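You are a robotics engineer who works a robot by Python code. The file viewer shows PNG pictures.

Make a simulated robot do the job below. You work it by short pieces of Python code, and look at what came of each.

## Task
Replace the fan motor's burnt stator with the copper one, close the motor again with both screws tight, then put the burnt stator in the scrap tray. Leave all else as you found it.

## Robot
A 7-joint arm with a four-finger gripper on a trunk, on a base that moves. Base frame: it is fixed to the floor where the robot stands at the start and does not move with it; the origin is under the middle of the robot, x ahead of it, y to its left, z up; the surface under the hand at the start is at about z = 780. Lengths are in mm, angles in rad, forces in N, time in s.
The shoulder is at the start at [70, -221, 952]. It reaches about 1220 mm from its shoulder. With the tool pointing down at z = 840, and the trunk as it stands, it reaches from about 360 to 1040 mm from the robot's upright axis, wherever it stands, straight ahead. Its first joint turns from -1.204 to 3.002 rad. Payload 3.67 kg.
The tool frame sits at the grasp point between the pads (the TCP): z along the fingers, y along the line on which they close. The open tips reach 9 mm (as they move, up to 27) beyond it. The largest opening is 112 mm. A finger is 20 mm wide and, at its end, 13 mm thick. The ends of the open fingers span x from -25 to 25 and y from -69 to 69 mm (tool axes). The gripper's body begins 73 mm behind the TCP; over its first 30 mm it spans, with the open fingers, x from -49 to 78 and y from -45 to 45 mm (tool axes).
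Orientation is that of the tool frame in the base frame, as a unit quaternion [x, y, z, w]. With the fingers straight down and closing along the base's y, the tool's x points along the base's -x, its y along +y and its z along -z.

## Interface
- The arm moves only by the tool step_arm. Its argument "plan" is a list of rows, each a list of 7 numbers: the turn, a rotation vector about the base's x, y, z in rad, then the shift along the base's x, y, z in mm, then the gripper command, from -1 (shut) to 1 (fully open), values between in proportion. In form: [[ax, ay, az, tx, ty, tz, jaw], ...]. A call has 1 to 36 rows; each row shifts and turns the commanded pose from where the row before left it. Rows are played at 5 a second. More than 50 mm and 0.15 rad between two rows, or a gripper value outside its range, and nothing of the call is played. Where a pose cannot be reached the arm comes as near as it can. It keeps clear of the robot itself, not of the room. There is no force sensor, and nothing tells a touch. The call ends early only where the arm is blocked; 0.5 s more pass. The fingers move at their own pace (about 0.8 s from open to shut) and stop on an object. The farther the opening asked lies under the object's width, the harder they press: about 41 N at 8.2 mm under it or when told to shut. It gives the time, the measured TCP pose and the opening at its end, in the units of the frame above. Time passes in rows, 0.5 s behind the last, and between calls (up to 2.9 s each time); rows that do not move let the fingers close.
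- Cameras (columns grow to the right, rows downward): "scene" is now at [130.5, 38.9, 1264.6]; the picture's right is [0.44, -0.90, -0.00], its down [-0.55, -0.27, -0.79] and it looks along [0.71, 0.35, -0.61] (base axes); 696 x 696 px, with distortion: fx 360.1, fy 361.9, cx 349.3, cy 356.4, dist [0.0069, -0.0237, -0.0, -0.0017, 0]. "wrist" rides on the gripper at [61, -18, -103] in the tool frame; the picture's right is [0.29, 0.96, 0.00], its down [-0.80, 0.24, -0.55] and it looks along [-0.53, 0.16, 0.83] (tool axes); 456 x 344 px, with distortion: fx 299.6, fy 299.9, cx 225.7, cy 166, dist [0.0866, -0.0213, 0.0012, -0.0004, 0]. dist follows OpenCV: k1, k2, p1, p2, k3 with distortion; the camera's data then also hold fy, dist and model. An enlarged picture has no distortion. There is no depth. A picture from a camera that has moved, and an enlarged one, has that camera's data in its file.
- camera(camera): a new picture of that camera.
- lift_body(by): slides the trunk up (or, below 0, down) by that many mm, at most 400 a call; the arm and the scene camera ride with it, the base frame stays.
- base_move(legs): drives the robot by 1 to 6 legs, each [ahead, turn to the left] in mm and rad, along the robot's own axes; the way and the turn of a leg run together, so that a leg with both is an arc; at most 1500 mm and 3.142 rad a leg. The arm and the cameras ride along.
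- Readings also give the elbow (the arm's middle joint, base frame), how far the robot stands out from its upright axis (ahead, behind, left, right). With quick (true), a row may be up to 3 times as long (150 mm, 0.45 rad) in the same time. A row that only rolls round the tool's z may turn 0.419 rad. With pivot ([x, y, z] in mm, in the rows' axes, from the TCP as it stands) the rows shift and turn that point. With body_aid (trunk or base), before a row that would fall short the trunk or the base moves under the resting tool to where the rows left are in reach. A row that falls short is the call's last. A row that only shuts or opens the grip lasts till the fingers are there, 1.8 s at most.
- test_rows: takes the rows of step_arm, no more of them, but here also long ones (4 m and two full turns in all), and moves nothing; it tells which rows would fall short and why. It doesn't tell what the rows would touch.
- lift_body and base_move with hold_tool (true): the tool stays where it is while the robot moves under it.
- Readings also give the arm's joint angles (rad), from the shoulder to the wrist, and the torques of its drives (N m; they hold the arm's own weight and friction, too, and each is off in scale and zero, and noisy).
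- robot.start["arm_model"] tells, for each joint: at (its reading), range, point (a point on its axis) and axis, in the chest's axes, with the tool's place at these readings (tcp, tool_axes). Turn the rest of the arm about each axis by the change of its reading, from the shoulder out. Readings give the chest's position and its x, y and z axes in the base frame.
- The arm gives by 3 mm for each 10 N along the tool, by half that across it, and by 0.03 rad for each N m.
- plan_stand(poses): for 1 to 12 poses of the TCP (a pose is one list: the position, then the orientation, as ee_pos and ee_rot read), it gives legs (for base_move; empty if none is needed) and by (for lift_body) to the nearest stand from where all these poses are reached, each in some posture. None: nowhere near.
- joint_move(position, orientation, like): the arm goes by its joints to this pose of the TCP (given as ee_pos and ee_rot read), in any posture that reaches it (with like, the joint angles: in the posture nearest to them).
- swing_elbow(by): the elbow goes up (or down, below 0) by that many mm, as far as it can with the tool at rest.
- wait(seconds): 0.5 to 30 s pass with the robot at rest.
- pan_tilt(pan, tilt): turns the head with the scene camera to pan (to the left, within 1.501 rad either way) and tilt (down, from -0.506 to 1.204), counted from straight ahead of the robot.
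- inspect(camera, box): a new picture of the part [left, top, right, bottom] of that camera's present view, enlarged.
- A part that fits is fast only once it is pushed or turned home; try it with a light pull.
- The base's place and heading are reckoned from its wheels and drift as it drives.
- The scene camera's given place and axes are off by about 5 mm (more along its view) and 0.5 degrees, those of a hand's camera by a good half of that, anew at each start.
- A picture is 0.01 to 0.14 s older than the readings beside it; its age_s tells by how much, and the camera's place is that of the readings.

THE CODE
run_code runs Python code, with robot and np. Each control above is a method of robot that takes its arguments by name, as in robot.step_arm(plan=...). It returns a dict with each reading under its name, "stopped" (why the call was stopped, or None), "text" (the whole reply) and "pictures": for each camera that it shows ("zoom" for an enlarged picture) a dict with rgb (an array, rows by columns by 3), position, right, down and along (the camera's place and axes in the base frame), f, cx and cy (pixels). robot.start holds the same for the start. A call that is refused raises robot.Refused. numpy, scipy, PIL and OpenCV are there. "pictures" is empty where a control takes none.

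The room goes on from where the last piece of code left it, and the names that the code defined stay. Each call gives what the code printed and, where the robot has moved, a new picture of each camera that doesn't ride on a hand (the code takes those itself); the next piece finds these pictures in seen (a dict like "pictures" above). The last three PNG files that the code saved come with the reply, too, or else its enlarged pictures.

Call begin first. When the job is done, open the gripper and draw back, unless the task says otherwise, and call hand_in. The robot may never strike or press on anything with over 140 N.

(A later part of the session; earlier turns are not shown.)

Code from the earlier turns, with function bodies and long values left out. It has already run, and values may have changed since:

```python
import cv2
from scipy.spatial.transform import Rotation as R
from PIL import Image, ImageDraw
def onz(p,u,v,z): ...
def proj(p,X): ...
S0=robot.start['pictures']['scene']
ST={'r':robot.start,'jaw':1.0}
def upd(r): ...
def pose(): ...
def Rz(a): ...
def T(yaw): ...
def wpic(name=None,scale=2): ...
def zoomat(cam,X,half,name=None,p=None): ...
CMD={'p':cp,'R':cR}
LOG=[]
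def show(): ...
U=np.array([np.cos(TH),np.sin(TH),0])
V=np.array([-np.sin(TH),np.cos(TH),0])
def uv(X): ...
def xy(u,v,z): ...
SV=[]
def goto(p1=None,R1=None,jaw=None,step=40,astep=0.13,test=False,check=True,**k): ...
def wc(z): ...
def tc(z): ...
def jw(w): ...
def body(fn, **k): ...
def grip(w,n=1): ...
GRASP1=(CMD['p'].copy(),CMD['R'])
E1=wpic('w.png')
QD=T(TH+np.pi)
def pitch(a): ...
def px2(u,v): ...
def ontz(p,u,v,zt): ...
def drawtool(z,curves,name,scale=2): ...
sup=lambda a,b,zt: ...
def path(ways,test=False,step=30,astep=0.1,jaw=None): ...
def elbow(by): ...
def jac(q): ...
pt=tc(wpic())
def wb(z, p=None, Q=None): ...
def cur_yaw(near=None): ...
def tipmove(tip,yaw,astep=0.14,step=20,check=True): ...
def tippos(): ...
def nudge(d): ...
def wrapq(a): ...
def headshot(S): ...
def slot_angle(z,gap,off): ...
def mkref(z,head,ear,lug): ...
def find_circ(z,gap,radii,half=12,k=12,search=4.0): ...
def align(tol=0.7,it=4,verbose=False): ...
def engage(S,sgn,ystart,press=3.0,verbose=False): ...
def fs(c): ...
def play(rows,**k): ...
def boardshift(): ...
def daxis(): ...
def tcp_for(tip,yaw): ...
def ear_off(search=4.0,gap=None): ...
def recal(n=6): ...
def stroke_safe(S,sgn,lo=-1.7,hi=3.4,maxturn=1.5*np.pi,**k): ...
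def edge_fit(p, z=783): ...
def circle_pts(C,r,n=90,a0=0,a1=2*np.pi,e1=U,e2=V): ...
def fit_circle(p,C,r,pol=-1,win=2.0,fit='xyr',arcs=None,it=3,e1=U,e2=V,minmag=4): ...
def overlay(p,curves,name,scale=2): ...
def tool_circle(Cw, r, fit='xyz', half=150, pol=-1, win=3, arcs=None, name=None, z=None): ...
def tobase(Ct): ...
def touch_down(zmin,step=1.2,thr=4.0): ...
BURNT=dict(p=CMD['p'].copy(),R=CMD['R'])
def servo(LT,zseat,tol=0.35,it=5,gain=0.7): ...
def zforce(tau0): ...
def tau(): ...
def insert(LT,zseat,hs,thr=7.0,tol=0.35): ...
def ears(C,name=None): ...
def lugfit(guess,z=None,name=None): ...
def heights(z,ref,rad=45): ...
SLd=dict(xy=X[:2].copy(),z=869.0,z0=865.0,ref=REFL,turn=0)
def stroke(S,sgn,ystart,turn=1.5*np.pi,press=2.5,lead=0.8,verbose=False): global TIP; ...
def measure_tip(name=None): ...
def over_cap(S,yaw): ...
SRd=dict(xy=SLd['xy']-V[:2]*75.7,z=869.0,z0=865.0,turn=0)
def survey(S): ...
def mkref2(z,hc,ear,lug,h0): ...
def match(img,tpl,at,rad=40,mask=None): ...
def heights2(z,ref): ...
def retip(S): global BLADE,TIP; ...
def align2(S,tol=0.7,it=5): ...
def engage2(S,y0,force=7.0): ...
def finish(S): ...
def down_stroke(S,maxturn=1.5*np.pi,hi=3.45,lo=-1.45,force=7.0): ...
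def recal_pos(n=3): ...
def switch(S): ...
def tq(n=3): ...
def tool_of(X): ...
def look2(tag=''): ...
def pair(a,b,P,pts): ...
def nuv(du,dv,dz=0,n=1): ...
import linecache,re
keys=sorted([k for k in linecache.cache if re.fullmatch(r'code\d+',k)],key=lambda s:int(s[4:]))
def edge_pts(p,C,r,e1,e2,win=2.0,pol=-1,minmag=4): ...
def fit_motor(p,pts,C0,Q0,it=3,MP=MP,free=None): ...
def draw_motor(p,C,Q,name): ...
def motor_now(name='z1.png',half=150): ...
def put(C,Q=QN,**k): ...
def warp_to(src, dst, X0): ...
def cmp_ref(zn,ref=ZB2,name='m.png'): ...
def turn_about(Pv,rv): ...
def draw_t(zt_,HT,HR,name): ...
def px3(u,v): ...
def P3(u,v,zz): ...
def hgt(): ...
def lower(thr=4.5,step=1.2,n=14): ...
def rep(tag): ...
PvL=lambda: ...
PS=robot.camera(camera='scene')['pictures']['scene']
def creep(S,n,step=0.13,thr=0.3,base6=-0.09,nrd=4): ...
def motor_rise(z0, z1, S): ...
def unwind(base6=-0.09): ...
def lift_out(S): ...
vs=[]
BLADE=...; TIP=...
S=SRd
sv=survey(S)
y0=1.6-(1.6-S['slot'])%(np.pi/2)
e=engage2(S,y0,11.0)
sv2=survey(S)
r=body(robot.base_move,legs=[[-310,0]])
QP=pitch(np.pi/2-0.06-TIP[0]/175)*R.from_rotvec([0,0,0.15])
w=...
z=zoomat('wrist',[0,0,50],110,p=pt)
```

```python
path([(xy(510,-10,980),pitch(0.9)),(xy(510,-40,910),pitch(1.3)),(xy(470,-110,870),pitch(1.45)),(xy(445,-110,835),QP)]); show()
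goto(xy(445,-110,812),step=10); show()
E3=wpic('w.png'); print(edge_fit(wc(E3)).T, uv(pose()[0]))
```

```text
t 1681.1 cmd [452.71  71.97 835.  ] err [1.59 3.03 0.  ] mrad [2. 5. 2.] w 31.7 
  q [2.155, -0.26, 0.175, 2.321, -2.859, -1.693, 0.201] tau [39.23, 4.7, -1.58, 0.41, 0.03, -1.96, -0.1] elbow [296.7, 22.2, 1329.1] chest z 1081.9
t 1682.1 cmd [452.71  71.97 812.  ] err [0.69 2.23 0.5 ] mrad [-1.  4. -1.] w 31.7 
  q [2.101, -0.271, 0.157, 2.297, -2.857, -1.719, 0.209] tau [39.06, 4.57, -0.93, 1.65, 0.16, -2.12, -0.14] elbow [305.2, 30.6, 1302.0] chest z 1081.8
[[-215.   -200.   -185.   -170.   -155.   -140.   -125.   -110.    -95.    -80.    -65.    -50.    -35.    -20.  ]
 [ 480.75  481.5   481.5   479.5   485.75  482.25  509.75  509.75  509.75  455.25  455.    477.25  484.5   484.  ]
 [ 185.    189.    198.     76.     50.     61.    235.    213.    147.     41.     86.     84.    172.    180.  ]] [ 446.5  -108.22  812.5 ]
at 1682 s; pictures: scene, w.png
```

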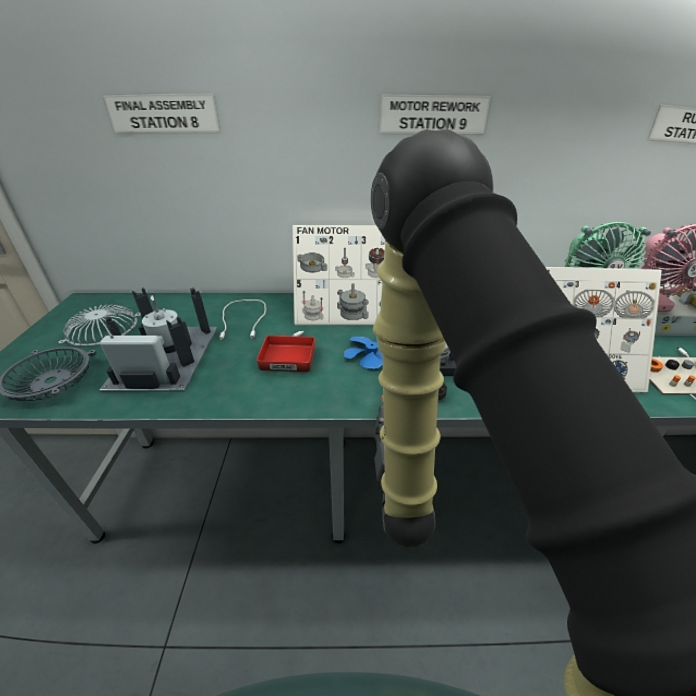

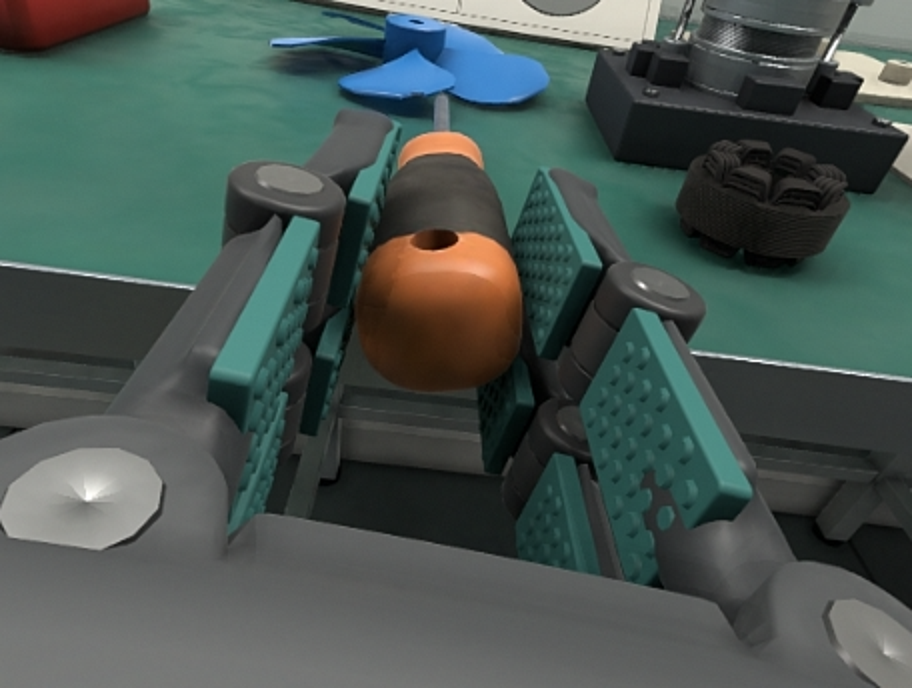

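```python
goto(xy(451,-110,802),step=5); goto(xy(451.5,-110,797.3),step=3); show(); print(edge_fit(wc(wpic())).T[1],uv(pose()[0]))
p0=wpic(); print(grip(28),grip(32),grip(37)); upd(robot.wait(seconds=1)); p1=wpic(); show()
Image.fromarray(np.hstack([p0['rgb'],p1['rgb']])).resize((1368,516)).save('w.png')
```

```text
t 1683.7 cmd [458.7   74.51 797.3 ] err [0.6  2.29 0.5 ] mrad [-0.  3. -2.] w 31.7 
  q [2.07, -0.283, 0.141, 2.269, -2.855, -1.719, 0.222] tau [40.28, 4.32, -1.63, 1.0, 0.17, -2.01, -0.15] elbow [305.8, 38.1, 1284.1] chest z 1080.8
[482.   482.5  483.   486.25 505.75 487.5  508.75 501.25 498.5  458.   473.   484.5  485.25] [ 452.95 -108.12  797.8 ]
31.7 31.7 36.9
t 1686.8 cmd [458.7   74.51 797.3 ] err [0.1  0.19 0.3 ] mrad [ 2. -2. -3.] w 36.9 
  q [2.066, -0.284, 0.14, 2.269, -2.855, -1.726, 0.223] tau [39.41, 4.55, -1.04, 1.18, 0.22, -1.66, -0.12] elbow [303.7, 39.2, 1284.6] chest z 1080.8
at 1687 s; pictures: scene, w.png
```

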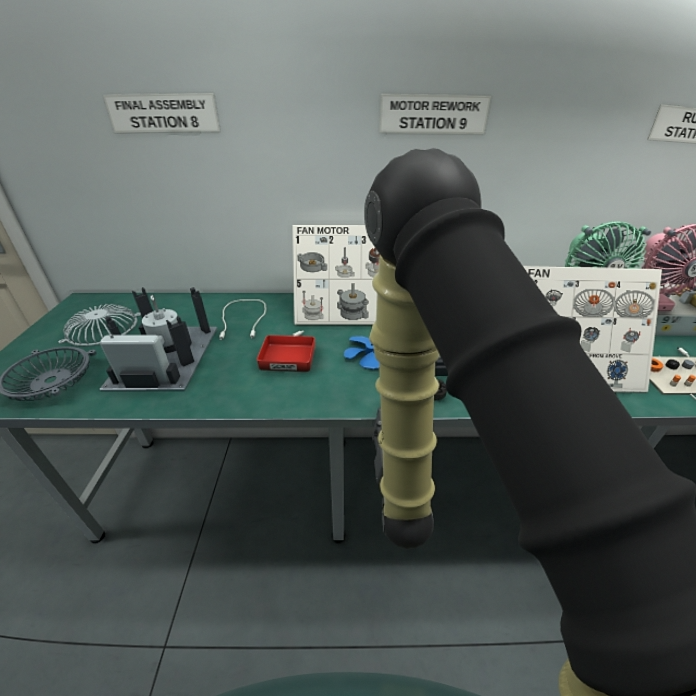

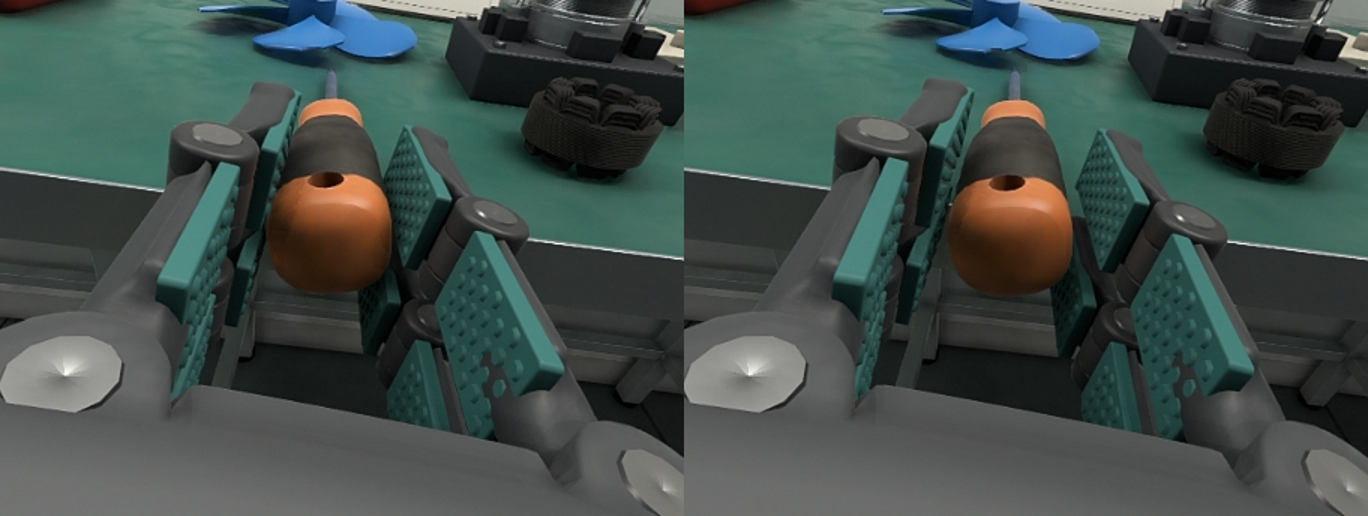

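```python
grip(58); upd(robot.wait(seconds=1)); PARK=dict(p=CMD['p'].copy(),R=CMD['R'],pic=wpic())
QP=pitch(np.pi/2-0.07)
goto(xy(449,-110,815),QP,step=6); goto(xy(449,-110,830),step=8)
path([(xy(450,-110,850),QP),(xy(470,-110,875),pitch(1.45))]); PARK['pic2']=wpic('w.png')
path([(xy(510,-40,910),pitch(1.3)),(xy(510,-10,980),pitch(0.9))]); show()
elbow(-60)
path([(xy(500,-20,1030),pitch(0.45)),(xy(470,-50,1030),QD)]); show()
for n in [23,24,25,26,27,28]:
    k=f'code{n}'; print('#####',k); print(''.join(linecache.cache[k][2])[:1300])
```

```text
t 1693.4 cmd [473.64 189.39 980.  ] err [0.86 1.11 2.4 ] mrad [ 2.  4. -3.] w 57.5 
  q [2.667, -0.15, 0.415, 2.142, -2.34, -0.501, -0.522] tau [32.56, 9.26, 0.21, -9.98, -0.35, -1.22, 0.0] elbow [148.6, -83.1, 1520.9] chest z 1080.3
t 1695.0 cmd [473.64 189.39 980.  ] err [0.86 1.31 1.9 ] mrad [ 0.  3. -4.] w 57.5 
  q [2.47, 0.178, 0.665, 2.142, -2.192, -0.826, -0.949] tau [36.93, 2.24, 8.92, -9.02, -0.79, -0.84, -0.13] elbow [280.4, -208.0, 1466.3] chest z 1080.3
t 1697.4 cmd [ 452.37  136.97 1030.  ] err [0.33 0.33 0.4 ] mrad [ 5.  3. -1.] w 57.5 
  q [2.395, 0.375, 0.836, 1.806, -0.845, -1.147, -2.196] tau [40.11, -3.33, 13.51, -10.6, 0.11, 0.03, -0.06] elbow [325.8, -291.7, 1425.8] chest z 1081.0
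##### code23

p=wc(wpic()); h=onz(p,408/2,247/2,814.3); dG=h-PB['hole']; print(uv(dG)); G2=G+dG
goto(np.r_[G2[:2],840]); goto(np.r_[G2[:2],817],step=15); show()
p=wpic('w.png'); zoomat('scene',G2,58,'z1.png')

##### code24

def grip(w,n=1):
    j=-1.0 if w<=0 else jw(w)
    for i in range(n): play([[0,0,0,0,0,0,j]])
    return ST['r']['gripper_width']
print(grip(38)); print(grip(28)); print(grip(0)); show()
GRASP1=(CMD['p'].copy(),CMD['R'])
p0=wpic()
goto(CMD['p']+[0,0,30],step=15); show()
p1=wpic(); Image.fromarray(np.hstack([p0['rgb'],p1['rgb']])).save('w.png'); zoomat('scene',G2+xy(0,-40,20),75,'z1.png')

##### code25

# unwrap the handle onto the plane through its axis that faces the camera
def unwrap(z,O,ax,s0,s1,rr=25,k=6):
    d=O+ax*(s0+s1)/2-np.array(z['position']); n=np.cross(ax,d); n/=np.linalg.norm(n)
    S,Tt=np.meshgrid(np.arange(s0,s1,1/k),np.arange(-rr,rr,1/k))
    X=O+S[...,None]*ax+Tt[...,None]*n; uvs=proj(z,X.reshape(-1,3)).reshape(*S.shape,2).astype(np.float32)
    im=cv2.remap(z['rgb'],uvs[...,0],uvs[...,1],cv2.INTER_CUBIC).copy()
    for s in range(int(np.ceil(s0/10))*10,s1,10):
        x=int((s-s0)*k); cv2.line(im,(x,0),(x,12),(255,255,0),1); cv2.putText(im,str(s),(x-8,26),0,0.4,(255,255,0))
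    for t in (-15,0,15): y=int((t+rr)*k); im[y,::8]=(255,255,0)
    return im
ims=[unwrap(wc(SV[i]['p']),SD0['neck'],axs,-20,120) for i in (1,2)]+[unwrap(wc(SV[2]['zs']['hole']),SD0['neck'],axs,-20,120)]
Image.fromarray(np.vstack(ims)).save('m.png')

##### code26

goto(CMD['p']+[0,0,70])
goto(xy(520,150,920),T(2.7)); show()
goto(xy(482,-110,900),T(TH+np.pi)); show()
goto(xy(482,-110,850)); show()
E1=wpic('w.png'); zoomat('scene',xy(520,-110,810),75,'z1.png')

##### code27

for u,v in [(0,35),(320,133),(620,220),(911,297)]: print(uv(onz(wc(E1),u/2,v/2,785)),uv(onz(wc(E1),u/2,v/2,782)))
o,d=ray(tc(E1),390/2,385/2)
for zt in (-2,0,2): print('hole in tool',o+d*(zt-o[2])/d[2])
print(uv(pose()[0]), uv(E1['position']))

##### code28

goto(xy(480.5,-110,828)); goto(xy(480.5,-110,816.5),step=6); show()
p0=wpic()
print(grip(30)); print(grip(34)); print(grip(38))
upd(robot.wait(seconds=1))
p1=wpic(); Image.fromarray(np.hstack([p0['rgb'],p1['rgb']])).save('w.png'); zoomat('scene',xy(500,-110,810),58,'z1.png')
at 1697 s; pictures: scene, w.png
```

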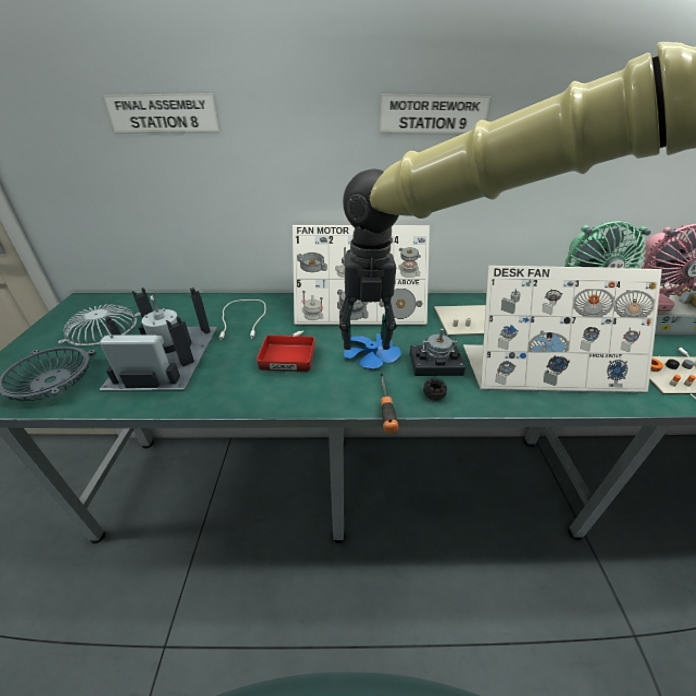

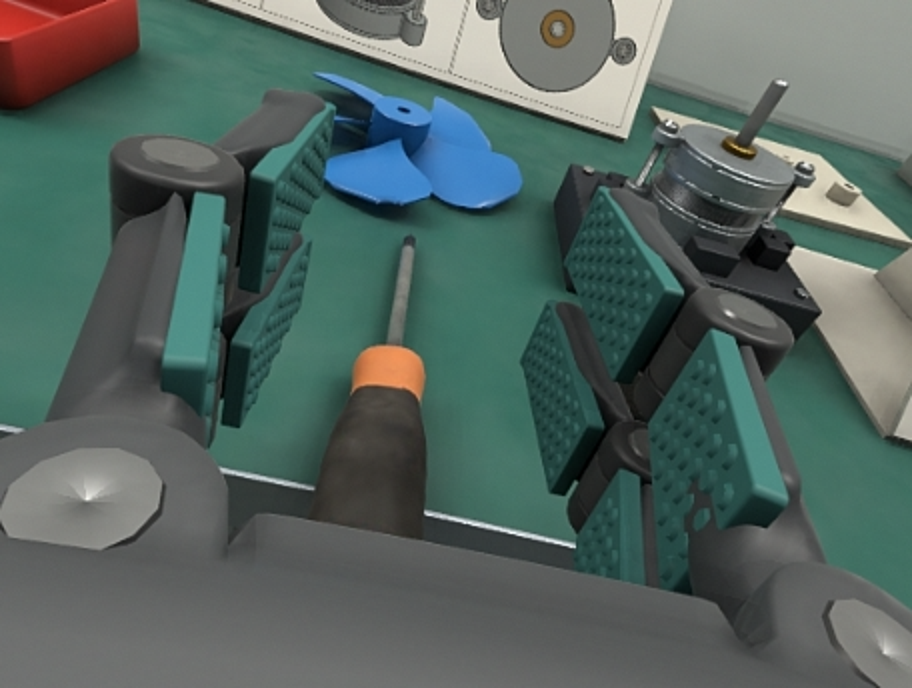

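```python
goto(xy(300,-100,1030),QD,jaw=jw(60)); show()
u0=uv(ST['r']['chest position'])[0]
r=body(robot.base_move,legs=[[float(0-u0),0]]); LOG.clear()
body(robot.lift_body,by=-100,hold_tool=True); LOG.clear()
goto(xy(482,-110,960),QD); show()
goto(xy(482,-110,900),QD); show()
goto(xy(482,-110,870),QD); show(); recal(3)
goto(xy(482,-110,865),QD); show()
E4=wpic(); Image.fromarray(np.hstack([E1['rgb'],E4['rgb']])).resize((1824,688),Image.BICUBIC).save('w.png')
print(goto(GRASP1[0]+[0,0,60],GRASP1[1],test=True))
```

```text
t 1698.9 cmd [ 315.26   24.72 1030.  ] err [0.14 1.18 0.2 ] mrad [ 4.  1. -1.] w 60.1 
  q [2.608, 0.548, 0.798, 2.229, -0.881, -1.07, -2.025] tau [29.65, -7.7, 12.08, -10.21, 0.08, 0.09, -0.11] elbow [264.1, -407.6, 1462.0] chest z 1080.5
[8.7, -1.8, 0.366] [5.1, -4.1, 1080.3]
[8.7, -1.8, 0.366] [5.1, -3.9, 981.8]
t 1704.1 cmd [486.79  86.38 960.  ] err [-0.19 -0.68  2.4 ] mrad [ 2.  2. -1.] w 60.1 
  q [2.693, 0.585, 0.831, 2.299, -0.819, -1.108, -1.998] tau [25.14, -8.48, 11.22, -11.02, 0.13, 0.02, -0.11] elbow [445.4, -353.3, 1377.7] chest z 981.8
t 1705.6 cmd [486.79  86.38 900.  ] err [ 1.51 -0.08 -0.5 ] mrad [ 1.  4. -1.] w 60.1 
  q [2.623, 0.548, 0.773, 2.346, -0.922, -0.991, -1.943] tau [27.28, -7.27, 10.36, -9.15, 0.07, 0.07, -0.16] elbow [472.7, -329.8, 1363.4] chest z 979.7
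t 1706.3 cmd [486.79  86.38 870.  ] err [ 1.81  2.42 -0.3 ] mrad [ 2.  2. -1.] w 60.1 
  q [2.587, 0.518, 0.744, 2.358, -0.974, -0.932, -1.913] tau [28.2, -7.18, 10.08, -7.85, -0.09, 0.14, -0.03] elbow [482.1, -310.9, 1360.6] chest z 978.4
recal [1.05 0.55 0.53] [ 2.49 -2.22  1.29] sd [0.19 0.92 0.  ] 3
t 1706.8 cmd [486.79  86.38 865.  ] err [0.81 0.92 0.2 ] mrad [ 1.  4. -1.] w 60.1 
  q [2.585, 0.515, 0.738, 2.367, -0.983, -0.92, -1.904] tau [28.67, -7.47, 10.56, -8.33, 0.02, 0.15, -0.1] elbow [487.8, -307.8, 1361.4] chest z 980.4
every row is in reach
at 1707 s; pictures: scene, w.png
```

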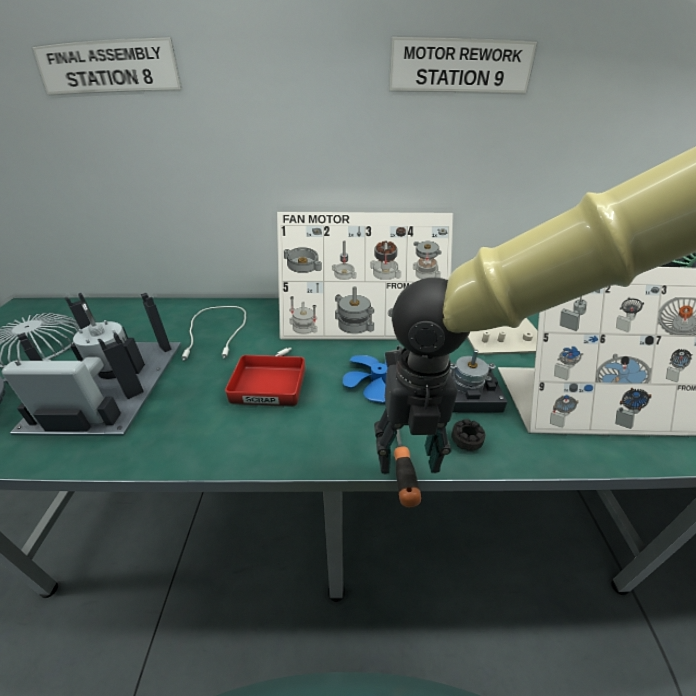

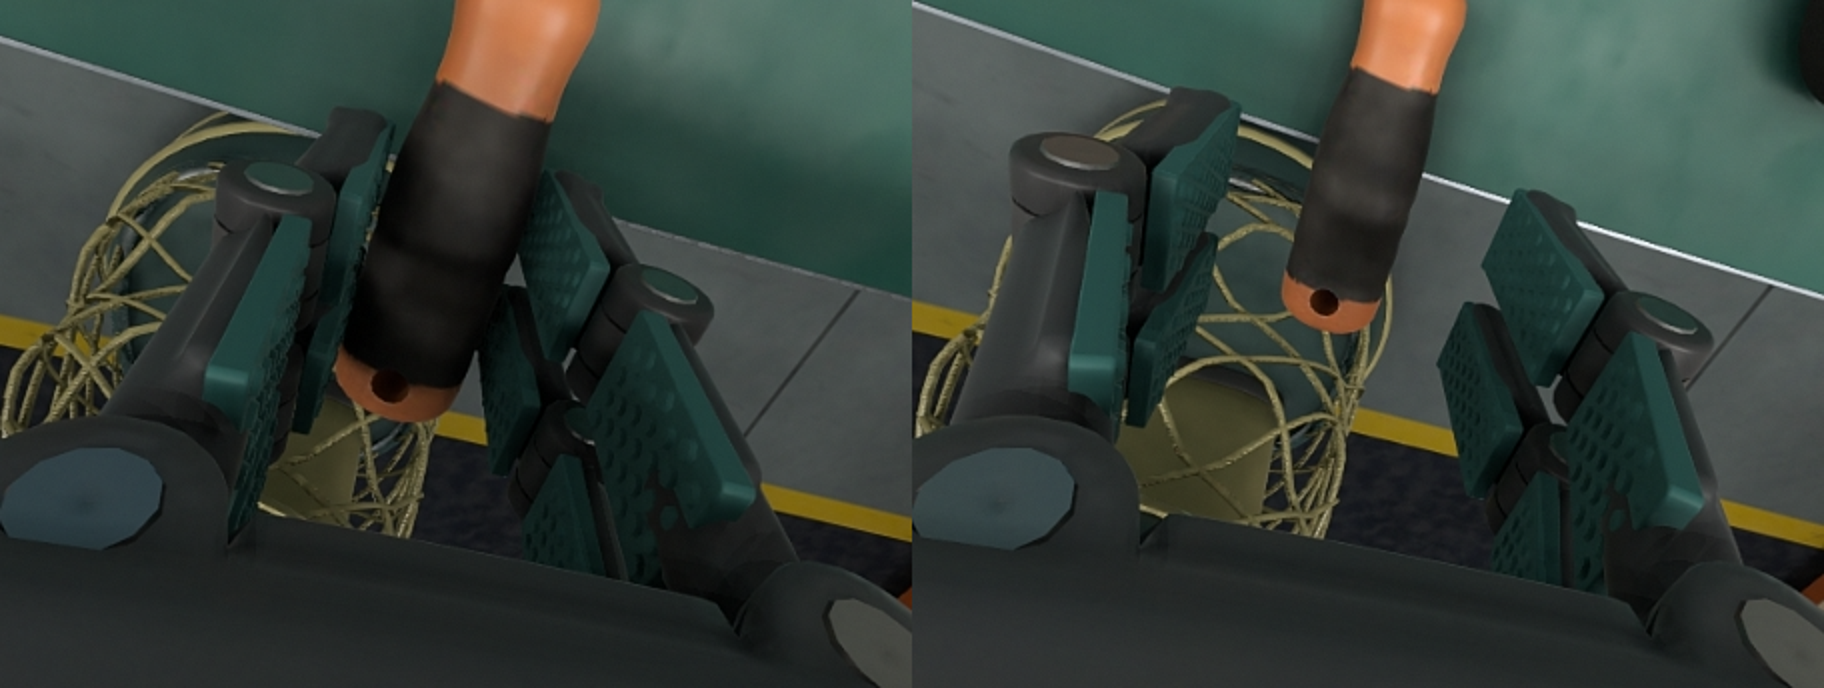

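```python
ht=ontz(tc(E1),*px2(390,385),2.7); bt_=ontz(tc(E1),*px2(495,100),6); print(ht,bt_)
w4=wb(E4); hw=onz(w4,*px2(412,302),814.3); bw=onz(w4,*px2(483,80),811); print(uv(hw),uv(bw))
a_t=np.arctan2((QD.apply(bt_-ht))@V,(QD.apply(bt_-ht))@U); a_w=np.arctan2((bw-hw)@V,(bw-hw)@U); print(a_t,a_w)
QR=Rz(a_w-a_t)*QD; Pr=hw-QR.apply(ht); print(uv(Pr))
goto(np.r_[Pr[:2],845],QR); goto(np.r_[Pr[:2],817],step=8); show()
E5=wpic(); Image.fromarray(np.hstack([E1['rgb'],E5['rgb']])).resize((1824,688),Image.BICUBIC).save('w.png')
```

```text
[-24.96  -4.26   2.7 ] [38.78 -1.08  6.  ]
[ 451.07 -109.6   814.3 ] [ 514.86 -110.8   811.  ]
-0.04974788728510961 -0.01872402973693839
[ 476.15 -113.08  817.  ]
t 1708.6 cmd [482.6   81.27 817.  ] err [-0.1  -2.47 -0.1 ] mrad [-5.  3.  7.] w 60.1 
  q [2.527, 0.48, 0.686, 2.405, -1.096, -0.833, -1.861] tau [29.91, -7.04, 9.56, -6.02, 0.01, 0.08, -0.09] elbow [505.3, -284.6, 1347.6] chest z 981.1
at 1709 s; pictures: scene, w.png
```

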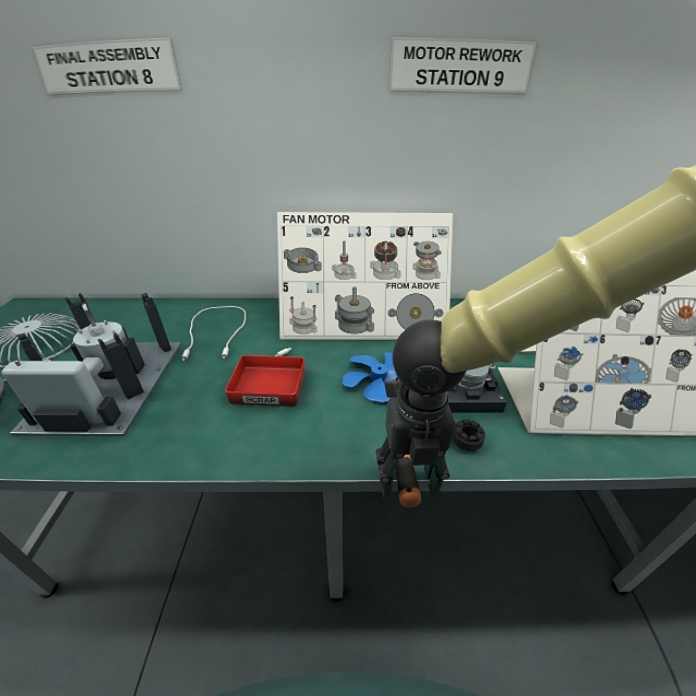

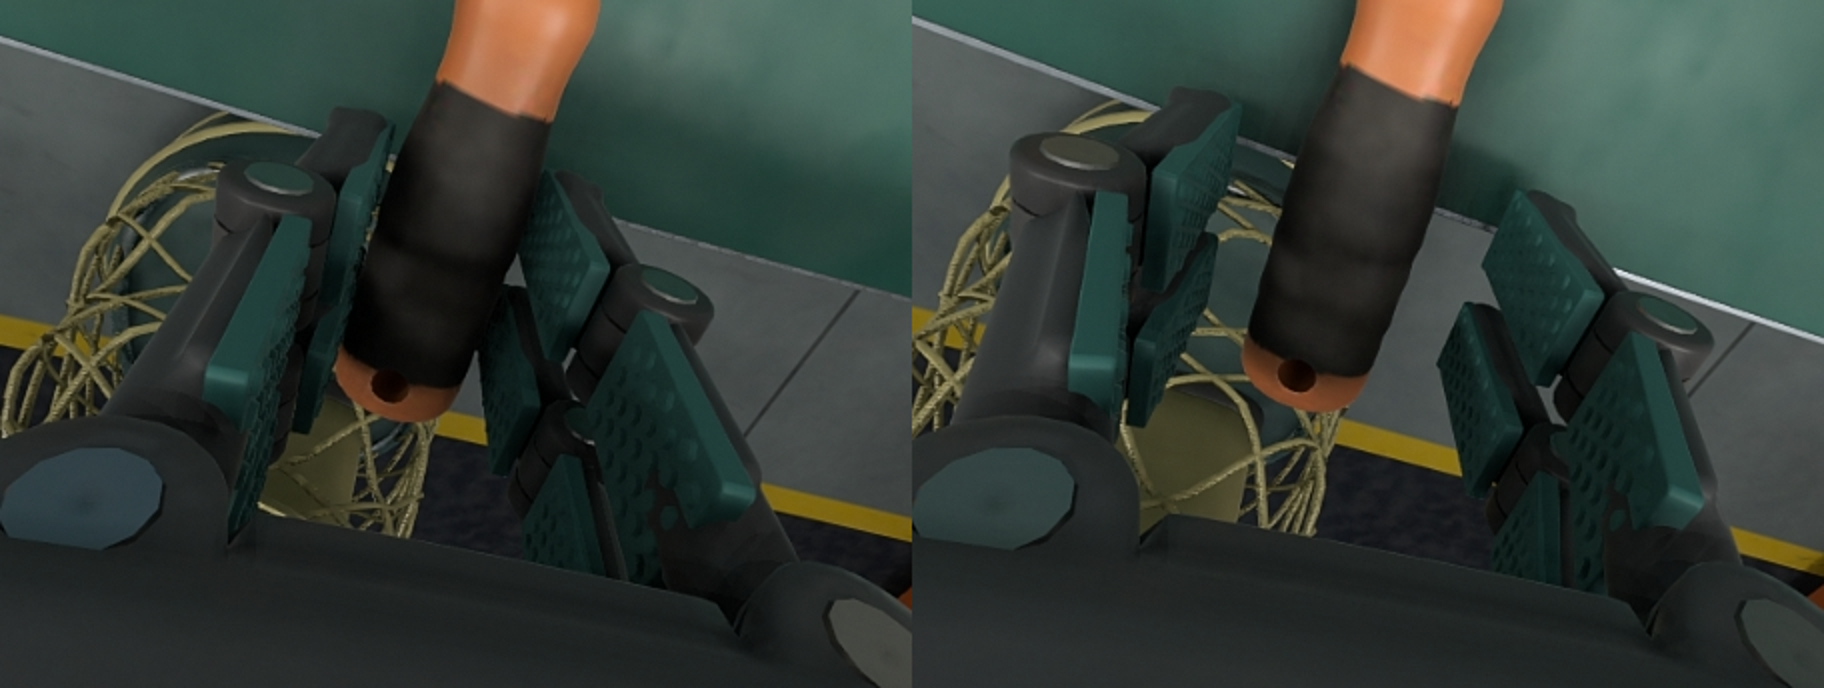

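```python
nudge(U*2.3+V*1.6)
print(grip(38),grip(28),grip(0)); show()
goto(CMD['p']+[0,0,30],step=10); p1=wpic(); assert ST['r']['gripper_width']>30
goto(CMD['p']+[0,0,75])
goto(xy(520,150,920),T(2.7)); show()
goto(GRASP1[0]*[1,1,0]+[0,0,880],GRASP1[1]); show()
p2=wpic(); Image.fromarray(np.hstack([p1['rgb'],p2['rgb']])).resize((1824,688),Image.BICUBIC).save('w.png')
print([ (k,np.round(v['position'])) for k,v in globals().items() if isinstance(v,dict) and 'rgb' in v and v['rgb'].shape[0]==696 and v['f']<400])
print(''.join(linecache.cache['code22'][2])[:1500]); print(len(SV),[(np.round(s['p']['position'])) for s in SV])
```

```text
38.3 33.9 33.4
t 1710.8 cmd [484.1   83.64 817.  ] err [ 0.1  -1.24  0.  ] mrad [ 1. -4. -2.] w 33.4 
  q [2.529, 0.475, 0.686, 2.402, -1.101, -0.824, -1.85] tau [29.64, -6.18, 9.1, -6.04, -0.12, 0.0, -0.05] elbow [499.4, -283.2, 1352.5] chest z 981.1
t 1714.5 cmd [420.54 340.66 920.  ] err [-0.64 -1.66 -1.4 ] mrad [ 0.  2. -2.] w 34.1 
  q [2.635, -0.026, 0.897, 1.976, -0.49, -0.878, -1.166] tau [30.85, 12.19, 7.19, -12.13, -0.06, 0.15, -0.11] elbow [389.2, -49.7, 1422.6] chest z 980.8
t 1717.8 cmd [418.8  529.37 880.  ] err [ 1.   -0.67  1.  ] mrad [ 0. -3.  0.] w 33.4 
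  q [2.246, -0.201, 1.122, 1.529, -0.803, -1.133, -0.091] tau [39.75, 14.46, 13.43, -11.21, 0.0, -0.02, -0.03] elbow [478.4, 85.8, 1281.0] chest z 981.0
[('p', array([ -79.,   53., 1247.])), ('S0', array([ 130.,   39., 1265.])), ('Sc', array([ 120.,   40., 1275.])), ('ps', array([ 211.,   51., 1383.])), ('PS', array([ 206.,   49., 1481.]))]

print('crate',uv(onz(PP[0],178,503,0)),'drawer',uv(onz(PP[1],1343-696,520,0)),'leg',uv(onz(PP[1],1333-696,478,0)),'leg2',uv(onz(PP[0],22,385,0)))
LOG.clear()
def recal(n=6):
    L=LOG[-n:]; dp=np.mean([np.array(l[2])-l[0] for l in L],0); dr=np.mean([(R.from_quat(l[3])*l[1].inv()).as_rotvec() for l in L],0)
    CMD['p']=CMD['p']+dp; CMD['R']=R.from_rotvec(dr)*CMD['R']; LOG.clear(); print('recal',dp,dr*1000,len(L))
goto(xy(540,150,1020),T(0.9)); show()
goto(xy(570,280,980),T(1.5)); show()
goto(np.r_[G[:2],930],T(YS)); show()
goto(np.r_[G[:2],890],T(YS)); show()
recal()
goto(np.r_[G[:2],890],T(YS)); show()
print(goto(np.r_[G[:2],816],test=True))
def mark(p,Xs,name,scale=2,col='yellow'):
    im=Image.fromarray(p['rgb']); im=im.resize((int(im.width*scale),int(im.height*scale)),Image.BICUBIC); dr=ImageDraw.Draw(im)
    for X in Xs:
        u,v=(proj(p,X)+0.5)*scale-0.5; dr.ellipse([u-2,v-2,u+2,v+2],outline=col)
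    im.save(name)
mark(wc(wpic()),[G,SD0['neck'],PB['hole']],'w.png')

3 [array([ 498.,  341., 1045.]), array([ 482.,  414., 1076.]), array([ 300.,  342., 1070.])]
at 1718 s; pictures: scene, w.png
```

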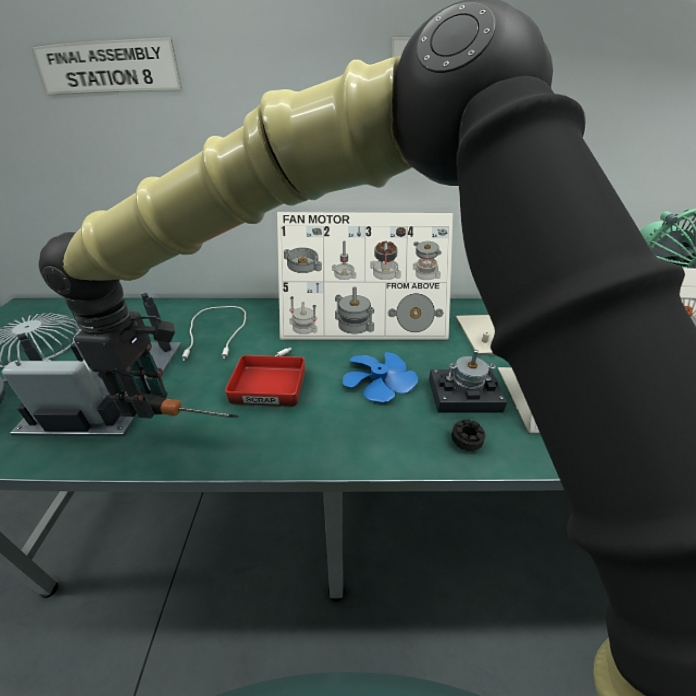

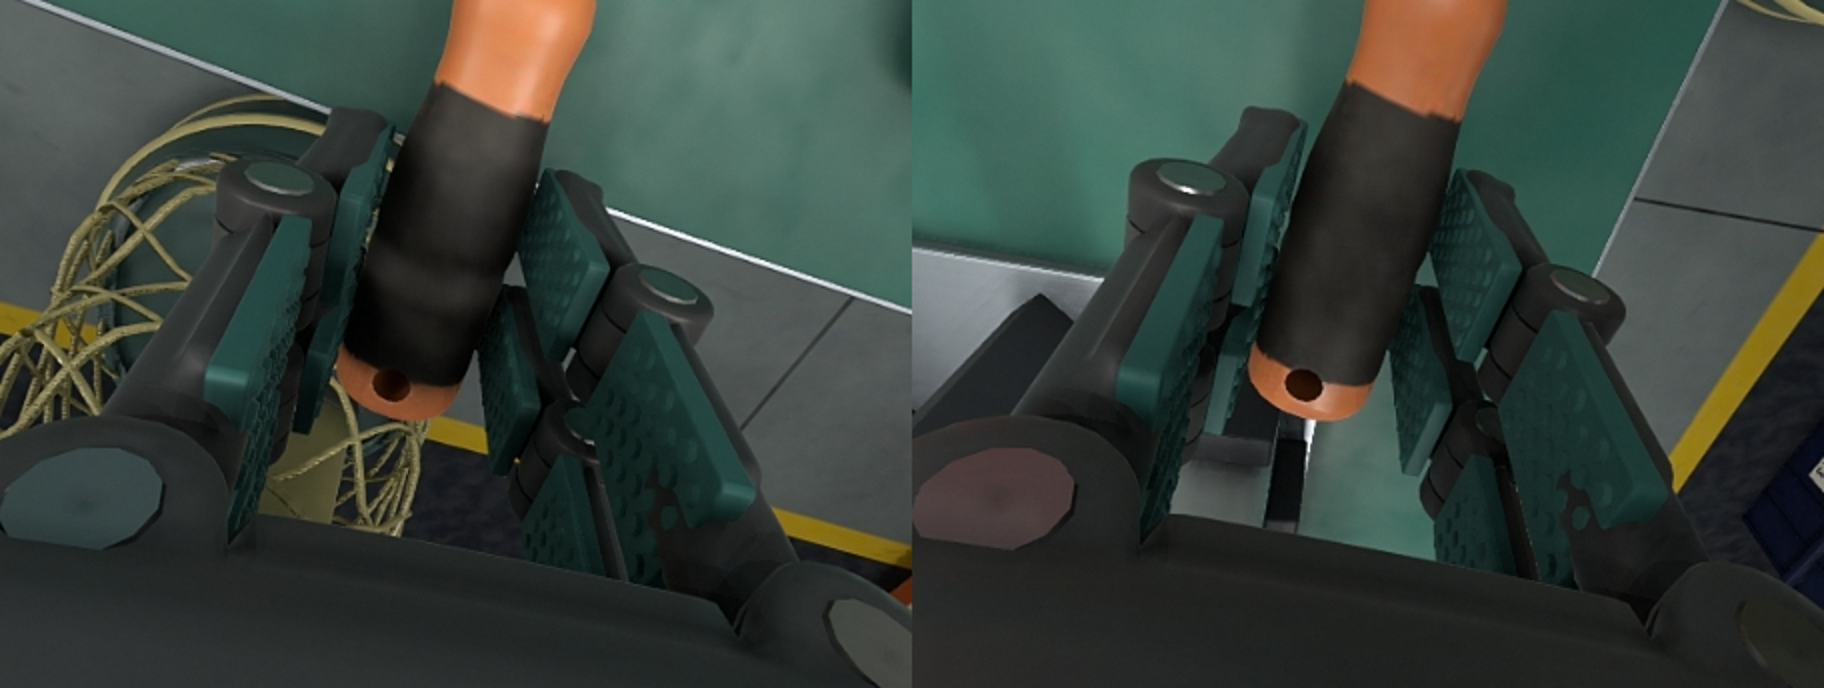

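```python
PS=robot.camera(camera='scene')['pictures']['scene']
def topview(p,u0=440,u1=960,v0=-420,v1=560,zz=783,k=1.4):
    uu,vv=np.meshgrid(np.arange(u1,u0,-1/k),np.arange(v1,v0,-1/k),indexing='ij')
    X=uu[...,None]*U+vv[...,None]*V+np.array([0,0,zz]); q=proj(p,X.reshape(-1,3)).reshape(*uu.shape,2).astype(np.float32)
    im=cv2.remap(p['rgb'],q[...,0],q[...,1],cv2.INTER_CUBIC).copy()
    for u in range(500,u1,100): im[int((u1-u)*k),::4]=(255,255,0)
    for v in range(-400,v1,100): im[::4,int((v1-v)*k)]=(255,255,0)
    return im
tA,tB=topview(S0),topview(PS)
Image.fromarray(np.vstack([tA,tB])).save('m.png')
```

```text
at 1718 s; pictures: m.png
```

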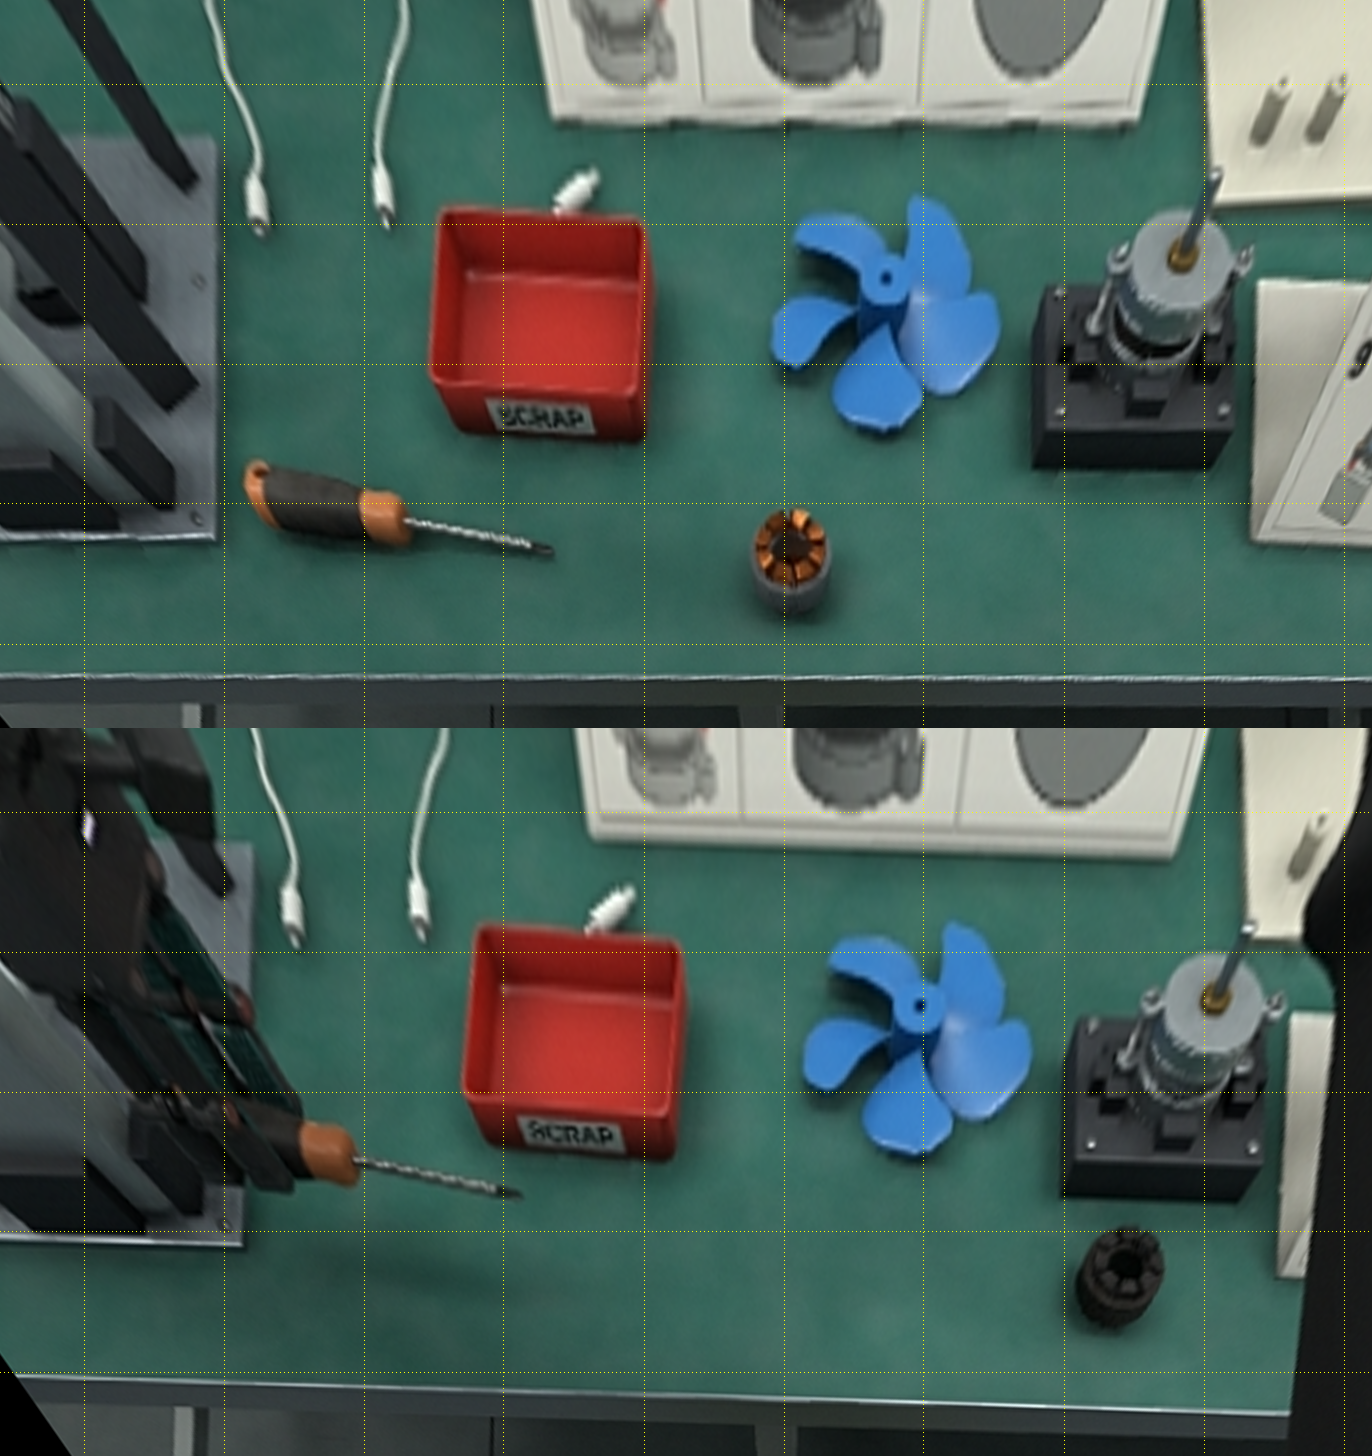

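```python
PL=GRASP1[0]+U*14-V*20; QL=Rz(-0.029)*GRASP1[1]
goto(np.r_[PL[:2],860],QL); goto(np.r_[PL[:2],823],step=10); show()
PS=robot.camera(camera='scene')['pictures']['scene']; tB=topview(PS)
A=cv2.estimateAffinePartial2D(np.float32([(216,540),(645,440),(1033,468),(258,235),(387,225),(885,277)]),np.float32([(243,517),(677,432),(1060,470),(296,218),(422,212),(921,277)]))[0]; print(A)
tAw=cv2.warpAffine(tA,A,tA.shape[1::-1])
Image.fromarray(np.vstack([tAw[380:640,100:800],tB[380:640,100:800],(0.5*tAw+0.5*tB).astype(np.uint8)[380:640,100:800]])).resize((1400,1560),Image.BICUBIC).save('m.png')
```

```text
t 1719.7 cmd [439.48 516.4  823.  ] err [-0.08 -1.8  -2.2 ] mrad [-0. -0.  2.] w 33.4 
  q [2.194, -0.194, 1.059, 1.569, -0.85, -1.054, -0.058] tau [40.3, 13.56, 13.31, -10.54, 0.13, -0.02, -0.14] elbow [492.5, 88.7, 1258.7] chest z 979.6
[[  1.    -0.02  44.4 ]
 [  0.02   1.   -21.83]]
at 1720 s; pictures: scene, m.png
```

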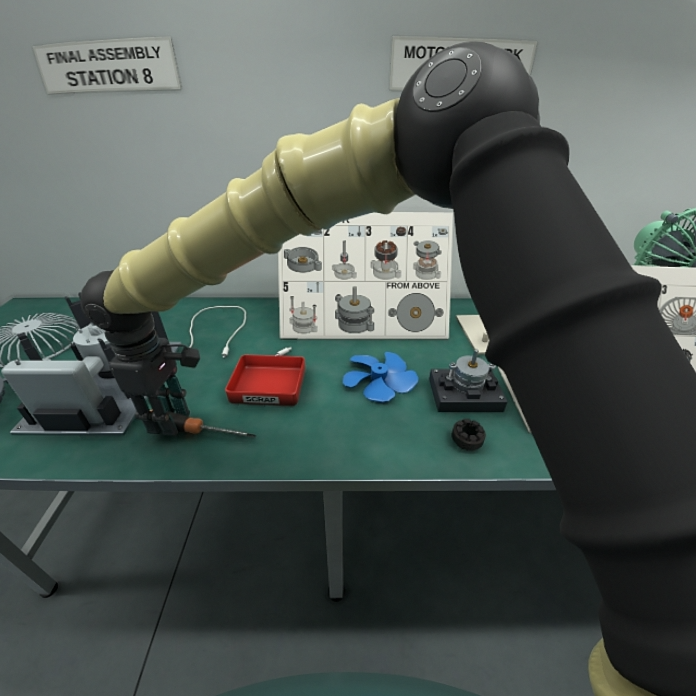

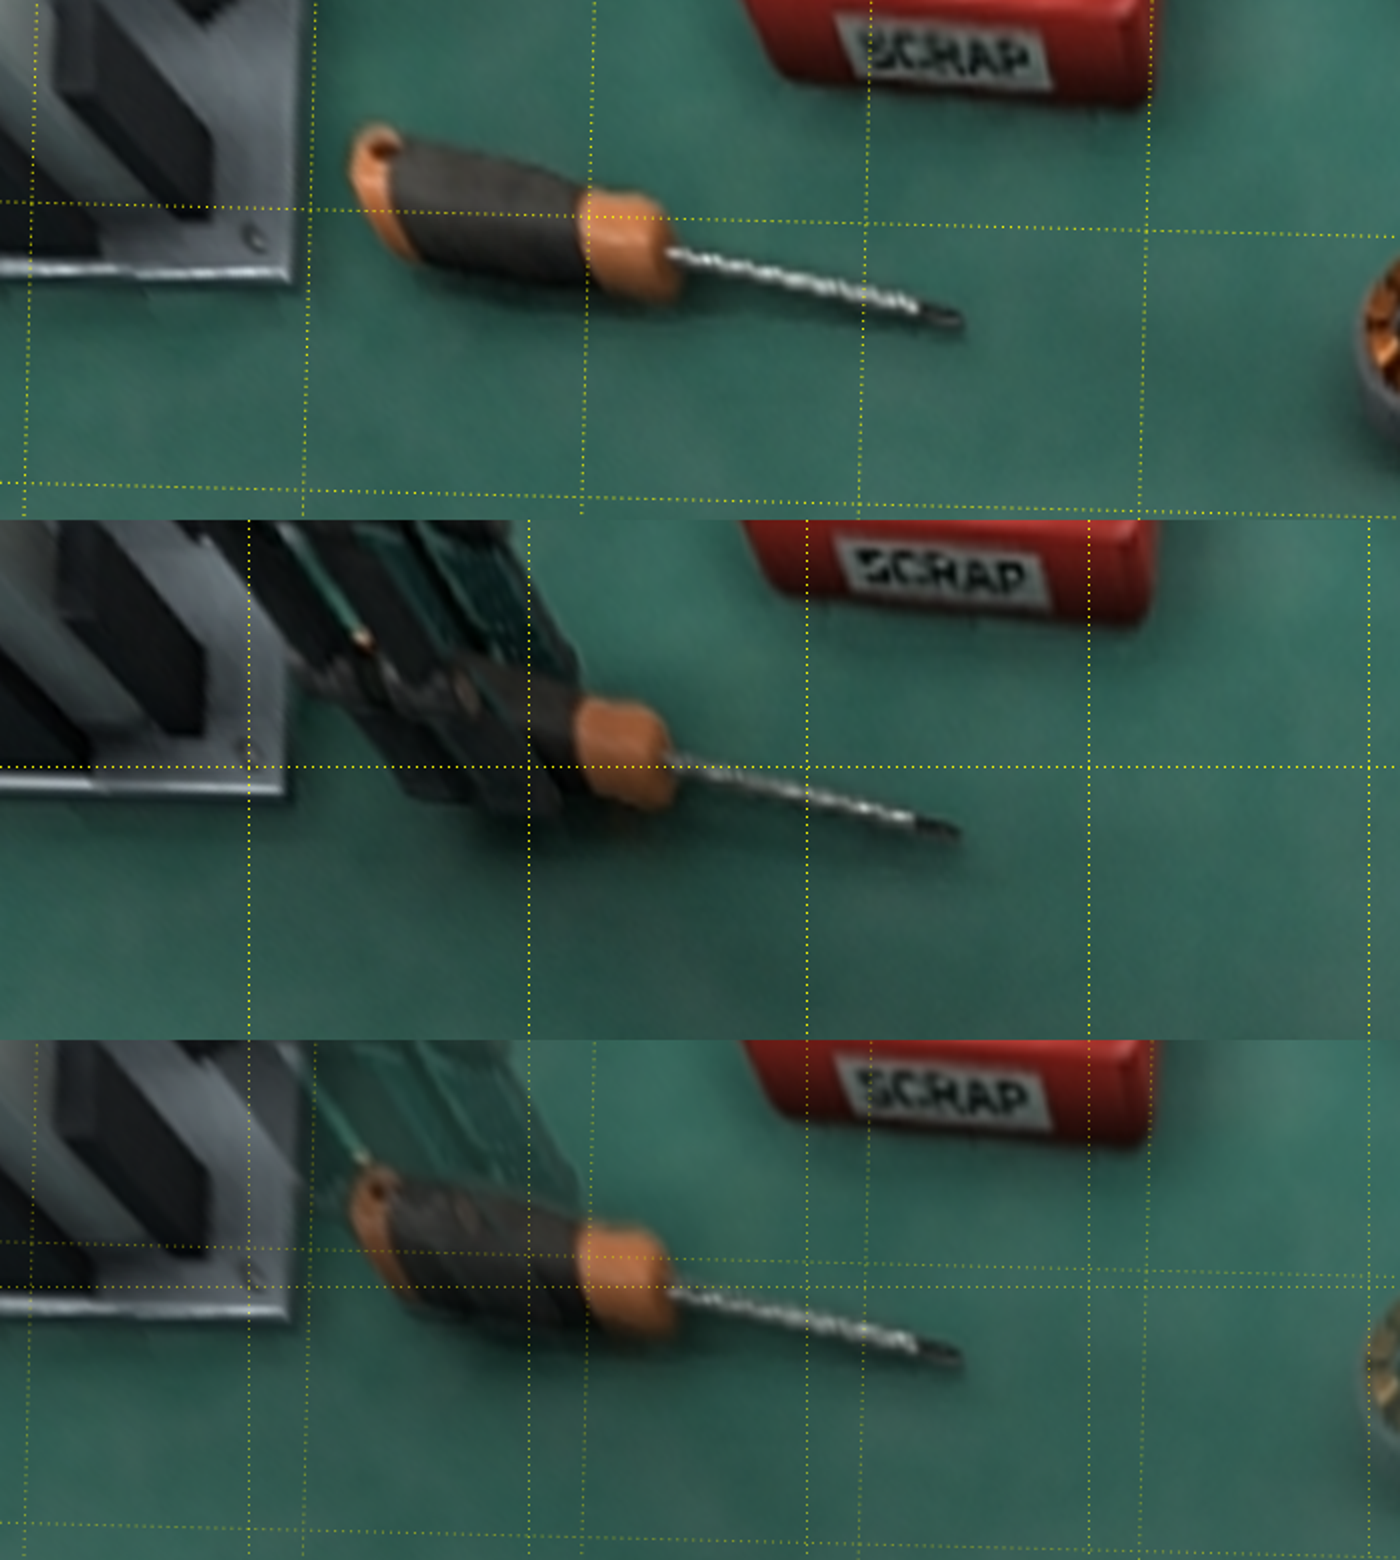

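```python
touch_down(814.5,step=1.2,thr=3.0); show()
print(grip(30),grip(34),grip(38)); upd(robot.wait(seconds=1)); print(grip(56))
goto(CMD['p']+[0,0,30],step=10); goto(CMD['p']+[0,0,80]); show()
goto(xy(660,150,960),T(0.9),jaw=jw(76)); show()
wpic('w.png')
print(BURNT.keys(), BURNT['p'], uv(BURNT['p']))
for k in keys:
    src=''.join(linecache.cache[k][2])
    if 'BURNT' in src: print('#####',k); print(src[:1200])
```

```text
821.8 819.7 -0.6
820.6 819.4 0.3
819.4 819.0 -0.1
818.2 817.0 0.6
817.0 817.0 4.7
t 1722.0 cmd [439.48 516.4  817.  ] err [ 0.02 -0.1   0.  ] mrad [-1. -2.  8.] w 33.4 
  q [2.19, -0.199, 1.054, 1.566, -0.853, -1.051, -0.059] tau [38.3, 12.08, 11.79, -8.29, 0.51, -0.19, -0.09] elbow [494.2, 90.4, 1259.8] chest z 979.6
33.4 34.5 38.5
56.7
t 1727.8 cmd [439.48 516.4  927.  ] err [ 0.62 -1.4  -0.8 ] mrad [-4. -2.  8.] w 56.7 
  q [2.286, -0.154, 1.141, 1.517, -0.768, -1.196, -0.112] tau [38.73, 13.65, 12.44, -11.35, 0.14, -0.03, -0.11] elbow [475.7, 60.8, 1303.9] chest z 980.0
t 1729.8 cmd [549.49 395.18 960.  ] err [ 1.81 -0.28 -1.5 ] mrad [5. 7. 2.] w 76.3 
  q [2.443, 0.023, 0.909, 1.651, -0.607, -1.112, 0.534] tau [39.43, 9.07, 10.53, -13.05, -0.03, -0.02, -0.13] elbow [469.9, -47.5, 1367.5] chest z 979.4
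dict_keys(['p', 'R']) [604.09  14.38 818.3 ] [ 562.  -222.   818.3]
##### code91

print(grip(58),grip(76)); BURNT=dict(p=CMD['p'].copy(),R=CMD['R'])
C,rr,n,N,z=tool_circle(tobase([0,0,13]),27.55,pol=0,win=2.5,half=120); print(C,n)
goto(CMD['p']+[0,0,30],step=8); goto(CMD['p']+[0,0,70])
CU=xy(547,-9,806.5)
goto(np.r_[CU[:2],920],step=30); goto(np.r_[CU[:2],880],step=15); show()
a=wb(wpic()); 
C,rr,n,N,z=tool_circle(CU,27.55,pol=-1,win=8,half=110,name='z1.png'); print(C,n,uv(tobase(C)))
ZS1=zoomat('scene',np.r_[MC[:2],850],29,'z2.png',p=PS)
at 1730 s; pictures: scene, w.png
```

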